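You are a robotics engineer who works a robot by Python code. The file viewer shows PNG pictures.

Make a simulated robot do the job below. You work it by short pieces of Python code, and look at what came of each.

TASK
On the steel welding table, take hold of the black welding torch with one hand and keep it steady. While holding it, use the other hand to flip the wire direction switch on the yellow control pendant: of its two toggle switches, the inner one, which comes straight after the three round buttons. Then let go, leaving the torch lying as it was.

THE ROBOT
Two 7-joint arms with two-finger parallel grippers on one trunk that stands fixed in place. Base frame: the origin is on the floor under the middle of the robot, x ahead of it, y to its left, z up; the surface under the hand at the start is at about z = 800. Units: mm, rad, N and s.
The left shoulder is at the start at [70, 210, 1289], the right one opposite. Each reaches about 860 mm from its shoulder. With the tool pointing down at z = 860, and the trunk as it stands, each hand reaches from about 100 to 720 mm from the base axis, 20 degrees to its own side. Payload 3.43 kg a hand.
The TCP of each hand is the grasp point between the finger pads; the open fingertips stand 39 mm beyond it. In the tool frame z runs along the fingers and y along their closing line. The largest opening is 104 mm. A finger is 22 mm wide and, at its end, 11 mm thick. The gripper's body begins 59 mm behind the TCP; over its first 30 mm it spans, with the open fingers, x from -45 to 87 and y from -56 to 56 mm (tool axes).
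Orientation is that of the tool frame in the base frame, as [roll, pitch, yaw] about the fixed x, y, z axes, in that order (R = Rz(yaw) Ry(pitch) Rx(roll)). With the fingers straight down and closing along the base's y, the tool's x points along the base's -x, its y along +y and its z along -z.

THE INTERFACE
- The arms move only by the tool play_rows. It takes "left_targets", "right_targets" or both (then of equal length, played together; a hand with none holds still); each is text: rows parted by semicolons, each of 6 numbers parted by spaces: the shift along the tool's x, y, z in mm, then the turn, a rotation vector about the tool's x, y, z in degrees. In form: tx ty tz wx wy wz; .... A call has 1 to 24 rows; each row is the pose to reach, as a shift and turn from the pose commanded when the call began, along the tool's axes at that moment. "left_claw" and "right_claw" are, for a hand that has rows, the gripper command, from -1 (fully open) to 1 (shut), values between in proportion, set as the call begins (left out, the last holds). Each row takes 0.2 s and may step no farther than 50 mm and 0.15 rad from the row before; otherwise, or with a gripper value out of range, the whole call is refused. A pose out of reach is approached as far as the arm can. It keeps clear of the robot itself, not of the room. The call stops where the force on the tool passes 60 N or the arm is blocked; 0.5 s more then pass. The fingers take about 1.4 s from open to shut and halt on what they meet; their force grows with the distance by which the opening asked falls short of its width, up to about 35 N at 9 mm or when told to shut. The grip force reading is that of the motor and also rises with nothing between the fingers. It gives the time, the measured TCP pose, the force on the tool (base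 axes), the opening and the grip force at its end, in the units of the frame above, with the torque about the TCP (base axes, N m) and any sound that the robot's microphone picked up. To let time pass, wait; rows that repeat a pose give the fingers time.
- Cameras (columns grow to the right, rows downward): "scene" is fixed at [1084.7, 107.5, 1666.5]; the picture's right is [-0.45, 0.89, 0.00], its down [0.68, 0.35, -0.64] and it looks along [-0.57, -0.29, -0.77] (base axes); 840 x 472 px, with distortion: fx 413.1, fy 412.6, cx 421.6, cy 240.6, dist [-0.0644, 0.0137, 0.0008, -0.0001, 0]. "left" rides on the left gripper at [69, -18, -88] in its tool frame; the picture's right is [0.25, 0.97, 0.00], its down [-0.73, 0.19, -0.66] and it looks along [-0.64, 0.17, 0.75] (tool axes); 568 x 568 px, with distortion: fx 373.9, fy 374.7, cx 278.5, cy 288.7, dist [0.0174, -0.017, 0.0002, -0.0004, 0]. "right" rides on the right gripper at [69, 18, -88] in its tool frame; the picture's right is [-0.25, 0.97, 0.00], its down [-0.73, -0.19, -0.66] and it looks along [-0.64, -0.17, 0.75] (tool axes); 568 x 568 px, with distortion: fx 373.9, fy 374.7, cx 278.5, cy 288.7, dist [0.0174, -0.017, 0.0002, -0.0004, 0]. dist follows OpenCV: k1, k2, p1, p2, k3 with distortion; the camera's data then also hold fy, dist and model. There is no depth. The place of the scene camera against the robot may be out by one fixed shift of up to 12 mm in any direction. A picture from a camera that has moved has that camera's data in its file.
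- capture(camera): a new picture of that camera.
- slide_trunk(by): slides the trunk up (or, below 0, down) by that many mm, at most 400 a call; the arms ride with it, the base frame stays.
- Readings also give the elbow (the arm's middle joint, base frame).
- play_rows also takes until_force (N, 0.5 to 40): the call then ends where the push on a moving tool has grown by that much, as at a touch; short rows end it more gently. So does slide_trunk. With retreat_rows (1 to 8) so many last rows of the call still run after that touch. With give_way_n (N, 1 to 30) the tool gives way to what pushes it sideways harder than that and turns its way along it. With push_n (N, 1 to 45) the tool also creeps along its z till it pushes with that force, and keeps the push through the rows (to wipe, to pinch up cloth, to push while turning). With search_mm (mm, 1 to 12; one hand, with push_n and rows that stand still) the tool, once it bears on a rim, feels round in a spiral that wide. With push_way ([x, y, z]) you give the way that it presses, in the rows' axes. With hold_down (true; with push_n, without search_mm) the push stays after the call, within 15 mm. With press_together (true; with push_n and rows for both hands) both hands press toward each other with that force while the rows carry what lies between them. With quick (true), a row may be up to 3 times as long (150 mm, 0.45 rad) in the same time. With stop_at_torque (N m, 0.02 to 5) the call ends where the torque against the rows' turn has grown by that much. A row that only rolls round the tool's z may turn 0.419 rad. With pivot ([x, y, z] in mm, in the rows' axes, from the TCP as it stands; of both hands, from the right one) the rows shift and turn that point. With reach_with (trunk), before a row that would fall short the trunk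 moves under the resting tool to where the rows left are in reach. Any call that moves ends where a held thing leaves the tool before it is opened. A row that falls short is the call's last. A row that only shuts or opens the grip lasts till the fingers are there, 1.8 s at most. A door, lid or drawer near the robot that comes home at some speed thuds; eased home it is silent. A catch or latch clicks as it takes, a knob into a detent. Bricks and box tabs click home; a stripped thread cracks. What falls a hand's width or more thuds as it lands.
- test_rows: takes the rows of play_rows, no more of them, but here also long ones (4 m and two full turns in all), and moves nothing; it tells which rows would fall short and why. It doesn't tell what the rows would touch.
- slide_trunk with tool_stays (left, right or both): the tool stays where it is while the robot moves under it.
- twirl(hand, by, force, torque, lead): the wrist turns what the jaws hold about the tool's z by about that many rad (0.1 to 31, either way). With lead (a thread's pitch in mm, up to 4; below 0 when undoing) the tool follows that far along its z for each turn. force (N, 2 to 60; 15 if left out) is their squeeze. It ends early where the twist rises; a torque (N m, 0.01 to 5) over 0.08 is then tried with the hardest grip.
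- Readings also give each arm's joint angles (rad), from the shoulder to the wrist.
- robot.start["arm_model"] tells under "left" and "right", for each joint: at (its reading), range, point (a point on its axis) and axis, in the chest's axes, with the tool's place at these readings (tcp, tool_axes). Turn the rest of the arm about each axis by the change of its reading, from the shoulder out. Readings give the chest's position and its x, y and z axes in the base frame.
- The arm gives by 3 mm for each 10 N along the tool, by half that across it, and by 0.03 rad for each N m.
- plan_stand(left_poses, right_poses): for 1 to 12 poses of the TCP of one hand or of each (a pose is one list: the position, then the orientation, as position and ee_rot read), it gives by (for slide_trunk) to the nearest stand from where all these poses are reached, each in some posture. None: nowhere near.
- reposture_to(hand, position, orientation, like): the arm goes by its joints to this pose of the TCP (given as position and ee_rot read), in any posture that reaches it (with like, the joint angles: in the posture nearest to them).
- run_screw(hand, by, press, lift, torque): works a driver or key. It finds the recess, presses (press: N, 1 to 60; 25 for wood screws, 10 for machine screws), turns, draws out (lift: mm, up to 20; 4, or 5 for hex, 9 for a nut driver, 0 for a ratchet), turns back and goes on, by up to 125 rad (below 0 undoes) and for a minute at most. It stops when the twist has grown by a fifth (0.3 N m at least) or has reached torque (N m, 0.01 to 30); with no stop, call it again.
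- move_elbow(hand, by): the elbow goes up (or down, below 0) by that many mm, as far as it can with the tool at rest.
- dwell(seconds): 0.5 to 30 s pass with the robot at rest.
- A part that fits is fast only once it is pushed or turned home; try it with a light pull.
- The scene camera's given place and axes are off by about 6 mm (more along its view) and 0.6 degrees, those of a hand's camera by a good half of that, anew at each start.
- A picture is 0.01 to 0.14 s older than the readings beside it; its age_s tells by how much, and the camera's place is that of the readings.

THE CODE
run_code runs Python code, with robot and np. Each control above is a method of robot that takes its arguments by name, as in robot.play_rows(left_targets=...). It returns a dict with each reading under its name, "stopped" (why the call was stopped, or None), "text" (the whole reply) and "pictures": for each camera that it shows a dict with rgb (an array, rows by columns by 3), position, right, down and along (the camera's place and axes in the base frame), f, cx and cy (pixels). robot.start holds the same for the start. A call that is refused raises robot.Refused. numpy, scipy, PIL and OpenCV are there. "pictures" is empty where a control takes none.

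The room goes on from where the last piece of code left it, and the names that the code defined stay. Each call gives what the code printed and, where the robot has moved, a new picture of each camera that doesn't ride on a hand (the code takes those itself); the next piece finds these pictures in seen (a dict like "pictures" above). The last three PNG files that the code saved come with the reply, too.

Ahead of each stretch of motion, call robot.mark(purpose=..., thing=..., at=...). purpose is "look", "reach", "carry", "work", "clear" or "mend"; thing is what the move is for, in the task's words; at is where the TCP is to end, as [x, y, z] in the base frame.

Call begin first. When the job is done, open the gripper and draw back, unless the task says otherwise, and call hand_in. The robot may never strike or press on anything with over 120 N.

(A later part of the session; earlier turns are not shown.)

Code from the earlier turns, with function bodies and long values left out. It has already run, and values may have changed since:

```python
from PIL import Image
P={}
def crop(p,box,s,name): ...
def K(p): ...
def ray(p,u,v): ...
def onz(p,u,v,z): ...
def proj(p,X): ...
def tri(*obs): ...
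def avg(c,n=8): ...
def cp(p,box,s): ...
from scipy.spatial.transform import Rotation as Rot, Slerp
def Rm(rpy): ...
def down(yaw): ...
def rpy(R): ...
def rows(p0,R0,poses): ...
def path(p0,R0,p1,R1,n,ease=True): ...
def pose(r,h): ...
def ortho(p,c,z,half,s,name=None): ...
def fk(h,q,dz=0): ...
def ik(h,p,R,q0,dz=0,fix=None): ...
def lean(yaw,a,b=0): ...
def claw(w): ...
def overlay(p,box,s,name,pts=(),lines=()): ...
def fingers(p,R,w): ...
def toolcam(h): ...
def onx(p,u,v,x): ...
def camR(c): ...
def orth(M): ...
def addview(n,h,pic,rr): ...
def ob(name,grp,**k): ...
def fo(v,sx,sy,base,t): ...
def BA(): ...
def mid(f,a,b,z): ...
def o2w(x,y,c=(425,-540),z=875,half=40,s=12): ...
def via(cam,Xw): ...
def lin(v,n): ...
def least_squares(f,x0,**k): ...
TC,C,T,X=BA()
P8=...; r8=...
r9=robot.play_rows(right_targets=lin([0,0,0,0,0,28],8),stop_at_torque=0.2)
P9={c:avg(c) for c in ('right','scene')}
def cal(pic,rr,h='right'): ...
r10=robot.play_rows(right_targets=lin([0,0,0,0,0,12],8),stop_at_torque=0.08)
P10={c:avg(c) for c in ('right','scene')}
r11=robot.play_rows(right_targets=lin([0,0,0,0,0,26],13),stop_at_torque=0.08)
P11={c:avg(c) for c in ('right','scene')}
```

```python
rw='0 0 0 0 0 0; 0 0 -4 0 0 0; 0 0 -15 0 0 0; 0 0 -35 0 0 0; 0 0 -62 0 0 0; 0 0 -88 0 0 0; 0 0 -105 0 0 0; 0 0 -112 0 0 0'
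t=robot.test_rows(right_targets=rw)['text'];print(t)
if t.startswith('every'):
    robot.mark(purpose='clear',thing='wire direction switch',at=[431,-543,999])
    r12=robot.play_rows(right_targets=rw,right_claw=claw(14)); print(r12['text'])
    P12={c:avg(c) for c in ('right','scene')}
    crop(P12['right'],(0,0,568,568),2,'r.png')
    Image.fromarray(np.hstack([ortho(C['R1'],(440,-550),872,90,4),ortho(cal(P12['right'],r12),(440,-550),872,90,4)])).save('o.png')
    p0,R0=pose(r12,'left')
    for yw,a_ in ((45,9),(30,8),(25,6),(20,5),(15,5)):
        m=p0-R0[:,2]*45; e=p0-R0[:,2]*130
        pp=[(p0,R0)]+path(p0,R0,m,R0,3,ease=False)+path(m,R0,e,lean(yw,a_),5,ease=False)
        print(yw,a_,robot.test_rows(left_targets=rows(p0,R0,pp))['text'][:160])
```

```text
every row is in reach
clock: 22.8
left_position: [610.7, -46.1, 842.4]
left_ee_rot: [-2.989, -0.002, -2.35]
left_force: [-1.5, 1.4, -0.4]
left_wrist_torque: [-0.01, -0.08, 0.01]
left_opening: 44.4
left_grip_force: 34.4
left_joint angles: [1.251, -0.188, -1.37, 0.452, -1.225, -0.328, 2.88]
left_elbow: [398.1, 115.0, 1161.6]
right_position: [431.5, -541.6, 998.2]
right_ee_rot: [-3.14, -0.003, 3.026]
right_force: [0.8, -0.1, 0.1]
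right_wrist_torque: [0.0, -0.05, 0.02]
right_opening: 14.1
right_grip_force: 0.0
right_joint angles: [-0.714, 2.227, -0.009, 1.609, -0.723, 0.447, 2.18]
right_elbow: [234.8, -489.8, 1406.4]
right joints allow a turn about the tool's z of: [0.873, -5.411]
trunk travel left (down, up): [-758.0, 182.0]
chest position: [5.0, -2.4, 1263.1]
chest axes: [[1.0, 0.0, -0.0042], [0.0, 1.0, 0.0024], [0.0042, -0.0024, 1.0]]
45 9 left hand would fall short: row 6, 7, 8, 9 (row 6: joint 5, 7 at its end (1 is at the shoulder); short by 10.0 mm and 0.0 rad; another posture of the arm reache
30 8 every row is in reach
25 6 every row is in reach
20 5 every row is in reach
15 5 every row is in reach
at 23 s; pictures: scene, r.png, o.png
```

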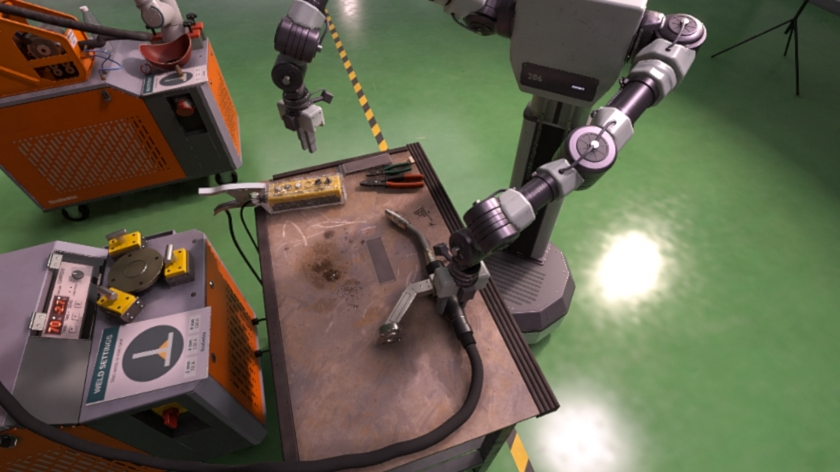

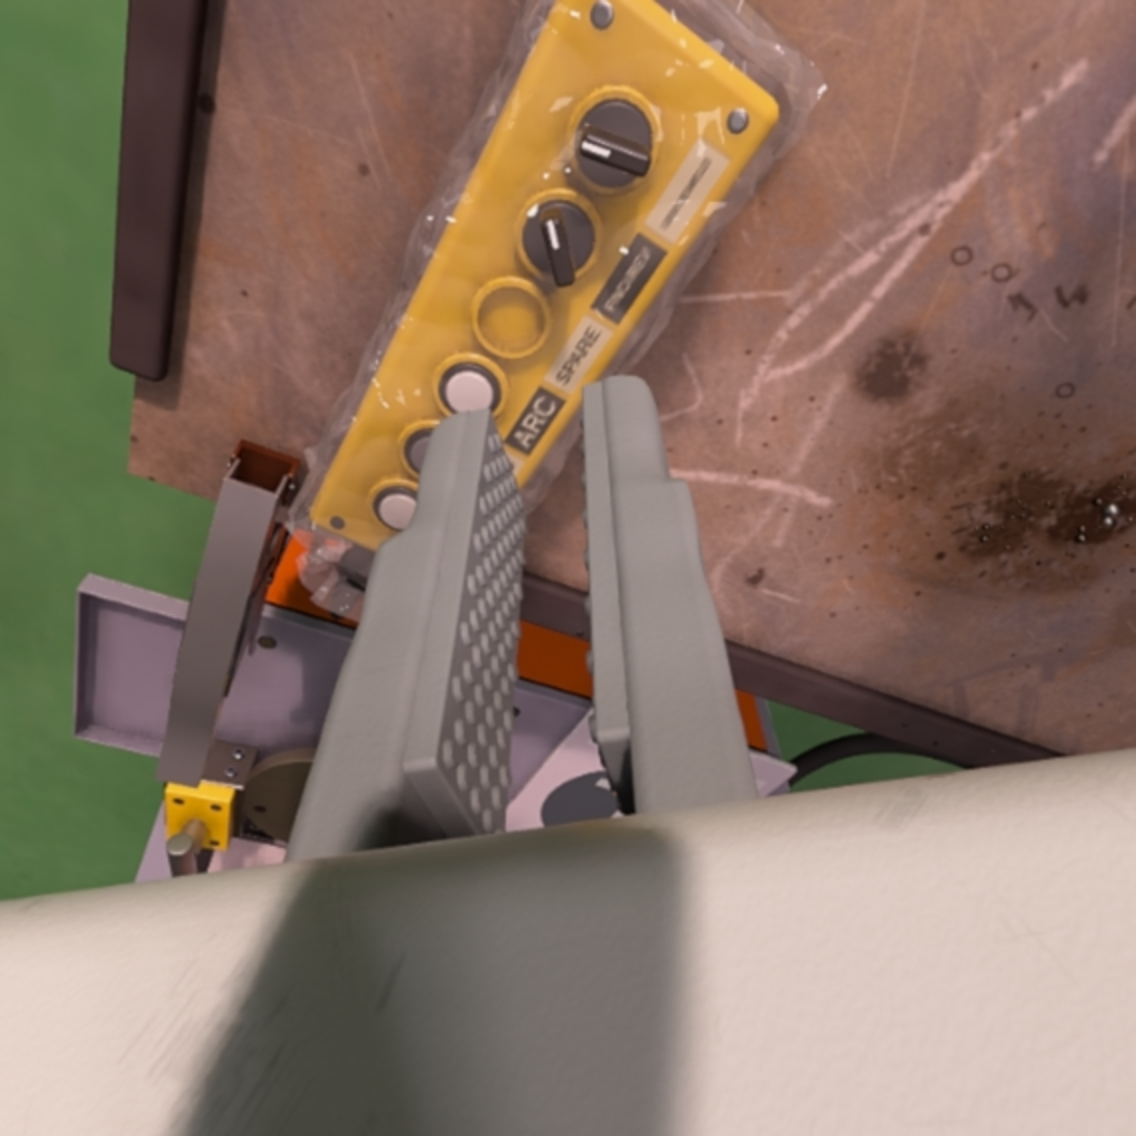

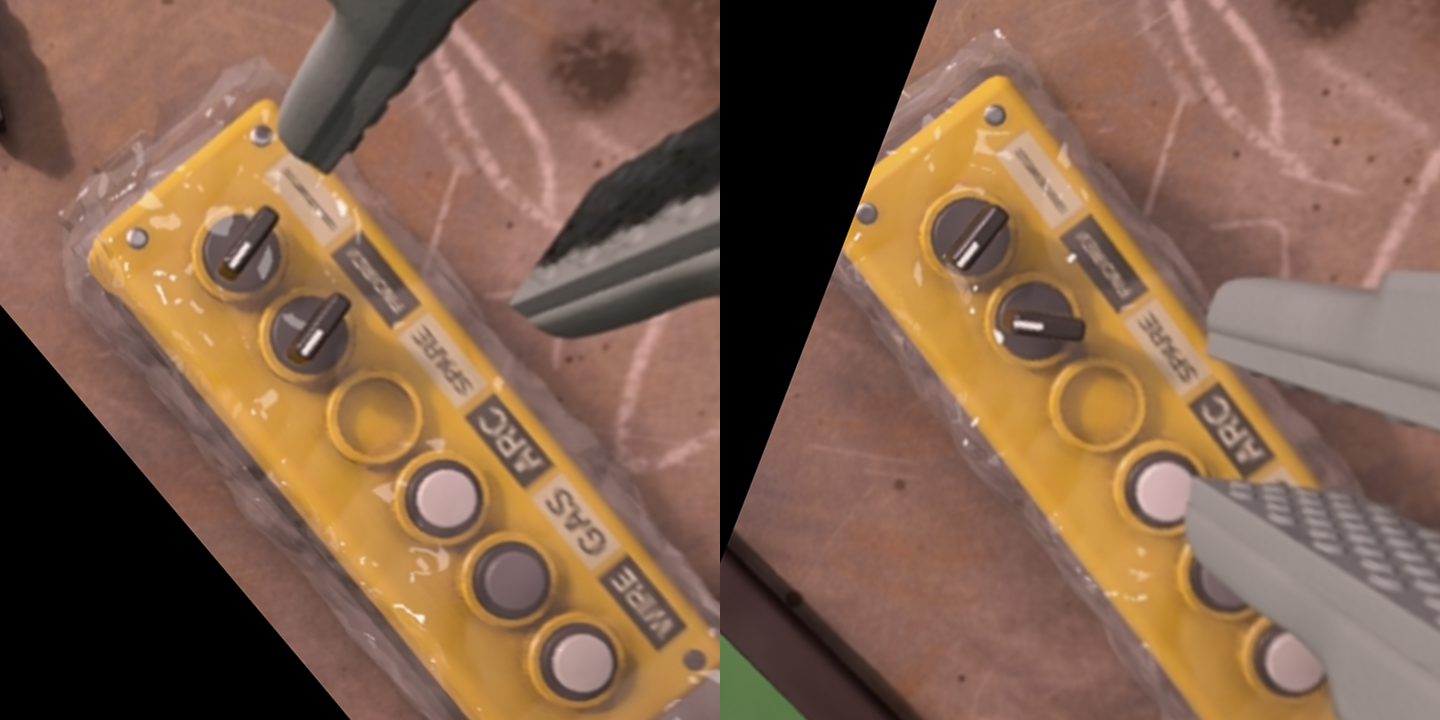

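```python
p0,R0=pose(r12,'left'); z=R0[:,2]
pp=[(p0,R0),(p0-z*6,R0),(p0-z*22,R0),(p0-z*45,R0)]
sl=Slerp([0,1],Rot.from_matrix([R0,lean(22,6)]))
for d_,t_ in ((70,.25),(95,.55),(117,.8),(132,.95),(138,1)): pp.append((p0-z*d_,sl(t_).as_matrix()))
rw=rows(p0,R0,pp); t=robot.test_rows(left_targets=rw)['text'];print(t)
if t.startswith('every'):
    robot.mark(purpose='clear',thing='black welding torch',at=pp[-1][0].round().tolist())
    r13=robot.play_rows(left_targets=rw,left_claw=claw(66),right_targets='; '.join(['0 0 0 0 0 0']*len(pp)),right_claw=claw(50)); print(r13['text'])
    P13={c:avg(c) for c in P}
    Image.fromarray(np.hstack([ortho(C['L1'],(630,-50),835,110,3),ortho(cal(P13['left'],r13,'left'),(630,-50),835,110,3)])).save('o.png')
    crop(np.hstack([P['scene']['rgb'][150:400,240:520],P13['scene']['rgb'][150:400,240:520]]),(0,0,560,250),3,'s.png')
    crop(P13['right'],(100,0,450,300),3,'r.png')
```

```text
every row is in reach
clock: 26.3
left_position: [592.7, -28.9, 981.2]
left_ee_rot: [-3.037, 0.0, -2.76]
left_force: [0.3, -0.6, 0.0]
left_wrist_torque: [0.0, -0.01, 0.04]
left_opening: 65.5
left_grip_force: 0.1
left_joint angles: [1.553, -0.037, -1.559, 0.925, -1.463, -0.002, 2.911]
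left_elbow: [424.4, 167.9, 1258.2]
right_position: [431.7, -541.2, 998.7]
right_ee_rot: [-3.139, -0.006, 3.027]
right_force: [0.5, 0.3, -1.1]
right_wrist_torque: [0.01, 0.0, 0.03]
right_opening: 49.8
right_grip_force: 0.2
right_joint angles: [-0.714, 2.229, -0.007, 1.607, -0.724, 0.45, 2.18]
right_elbow: [235.1, -487.9, 1407.3]
left joints allow a turn about the tool's z of: [6.283, 0.0]
right joints allow a turn about the tool's z of: [0.873, -5.411]
trunk travel left (down, up): [-758.0, 182.0]
chest position: [5.0, -2.2, 1263.1]
chest axes: [[1.0, 0.0, -0.0042], [0.0, 1.0, 0.0023], [0.0042, -0.0023, 1.0]]
at 26 s; pictures: scene, o.png, s.png, r.png
```

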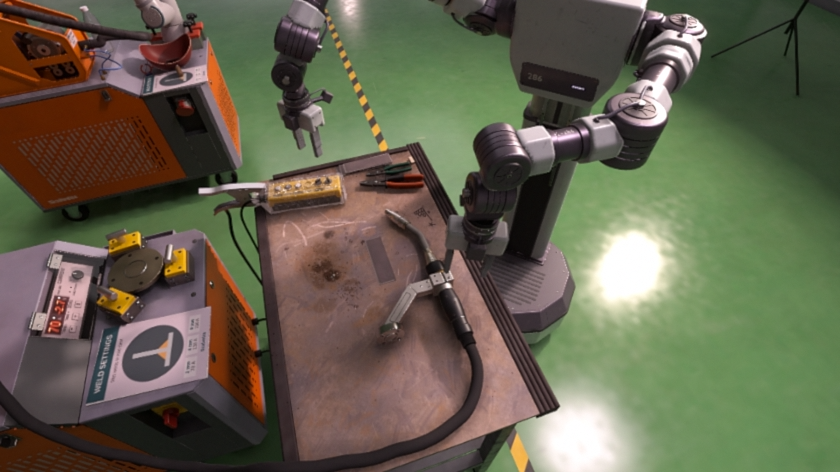

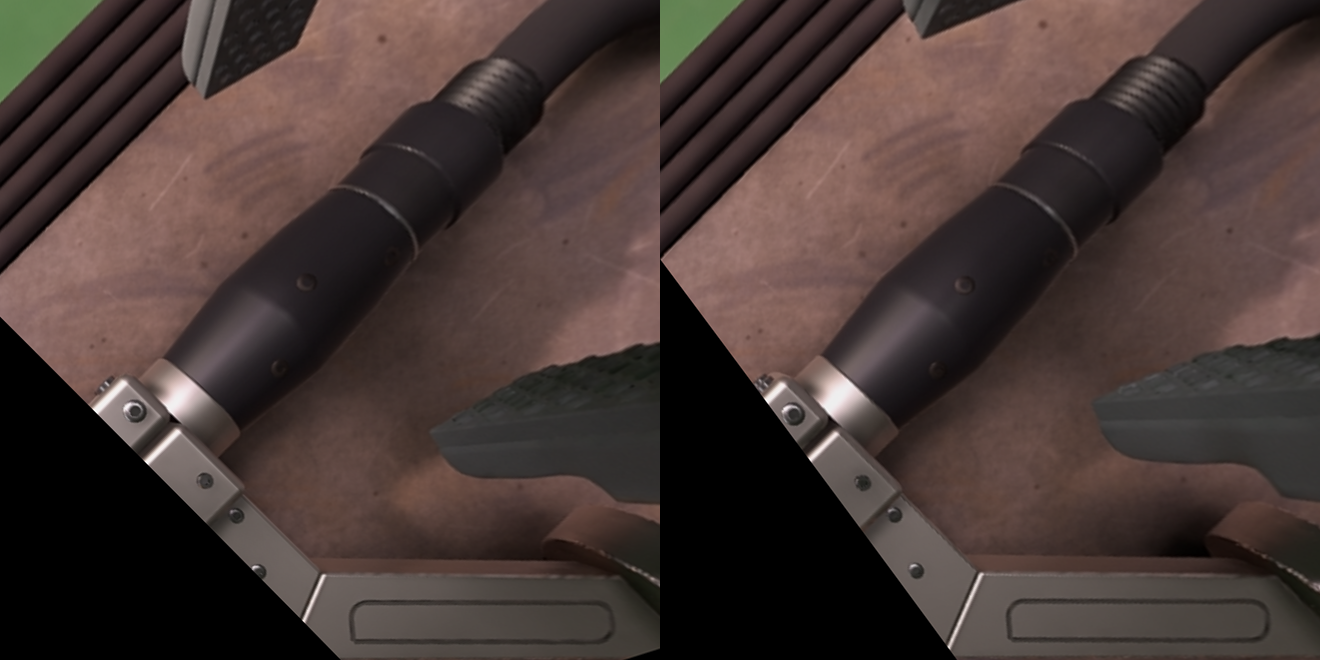

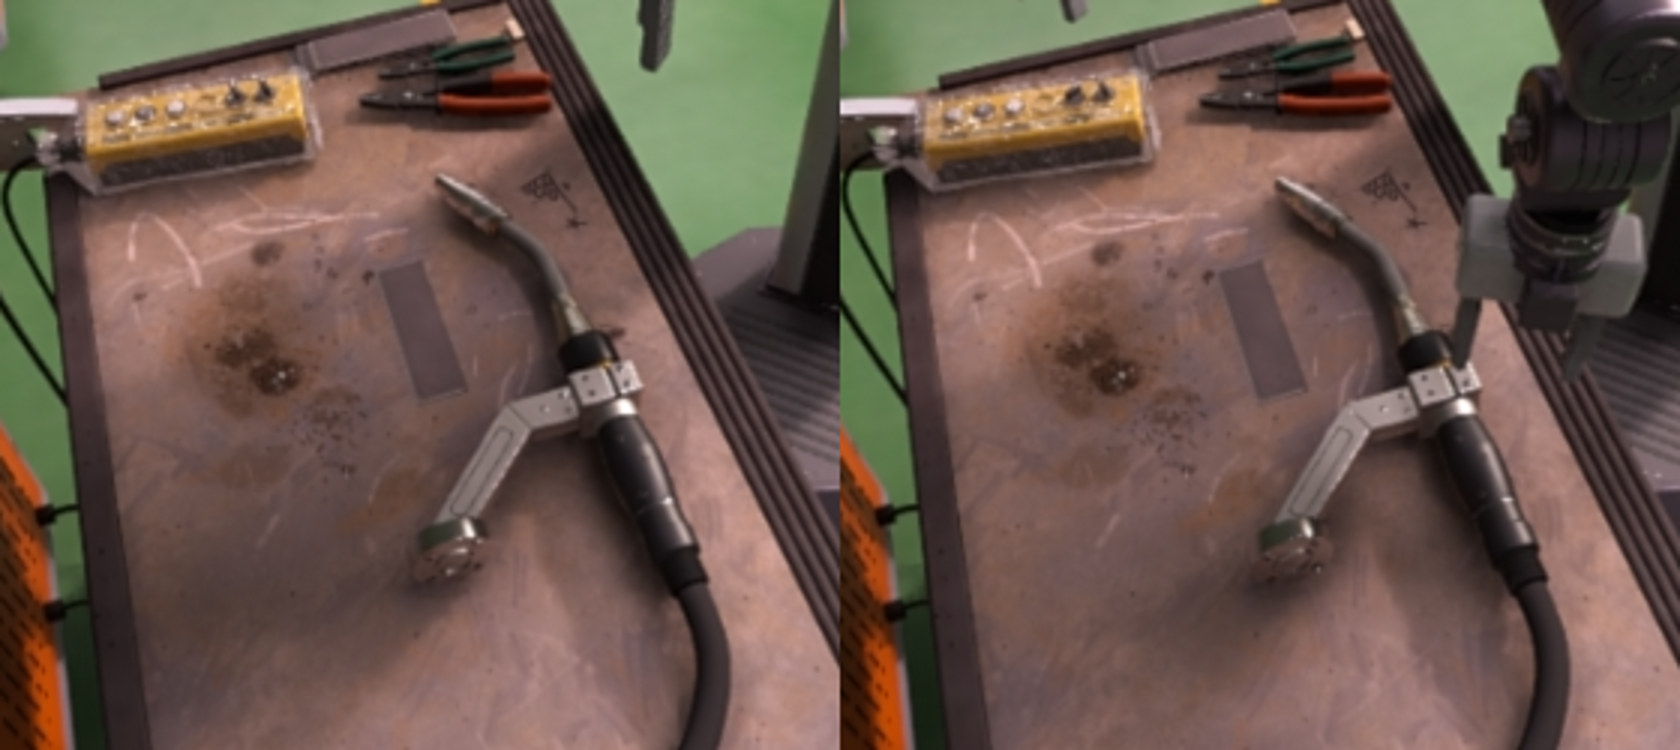

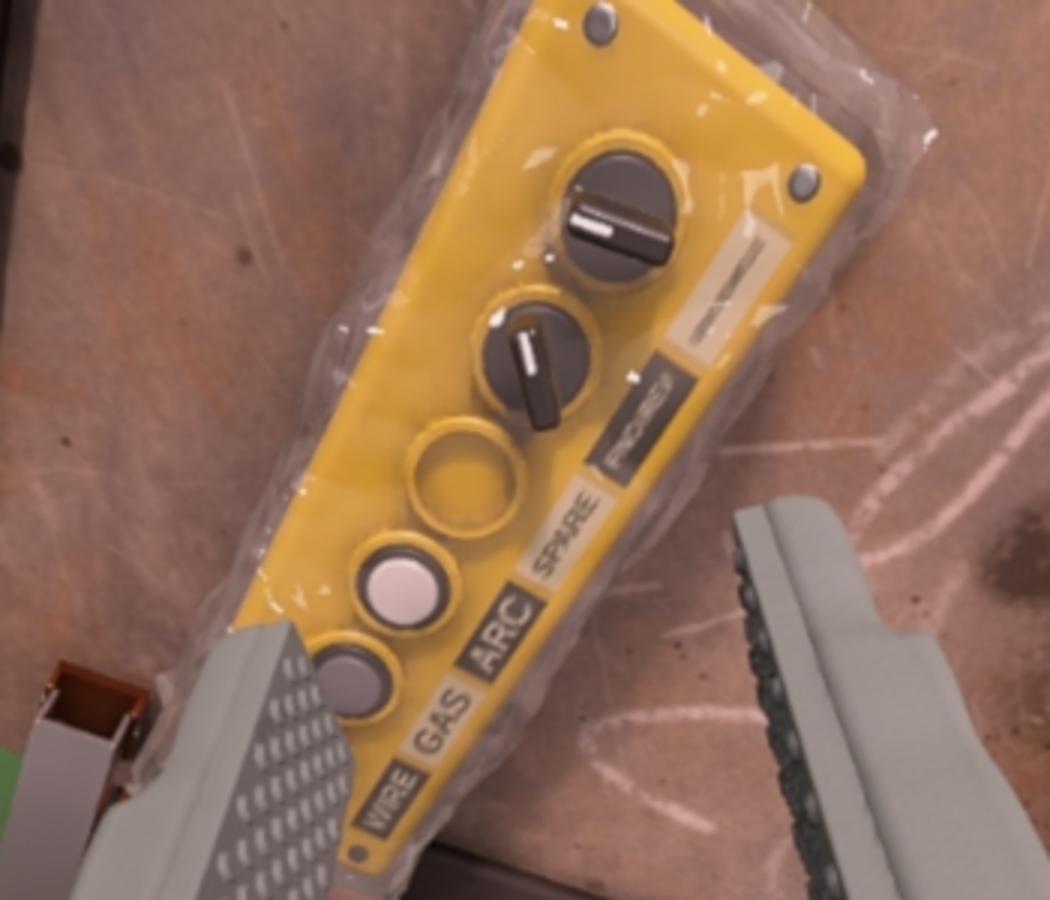

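Request:
hand_in()

```text
Handed in.
```

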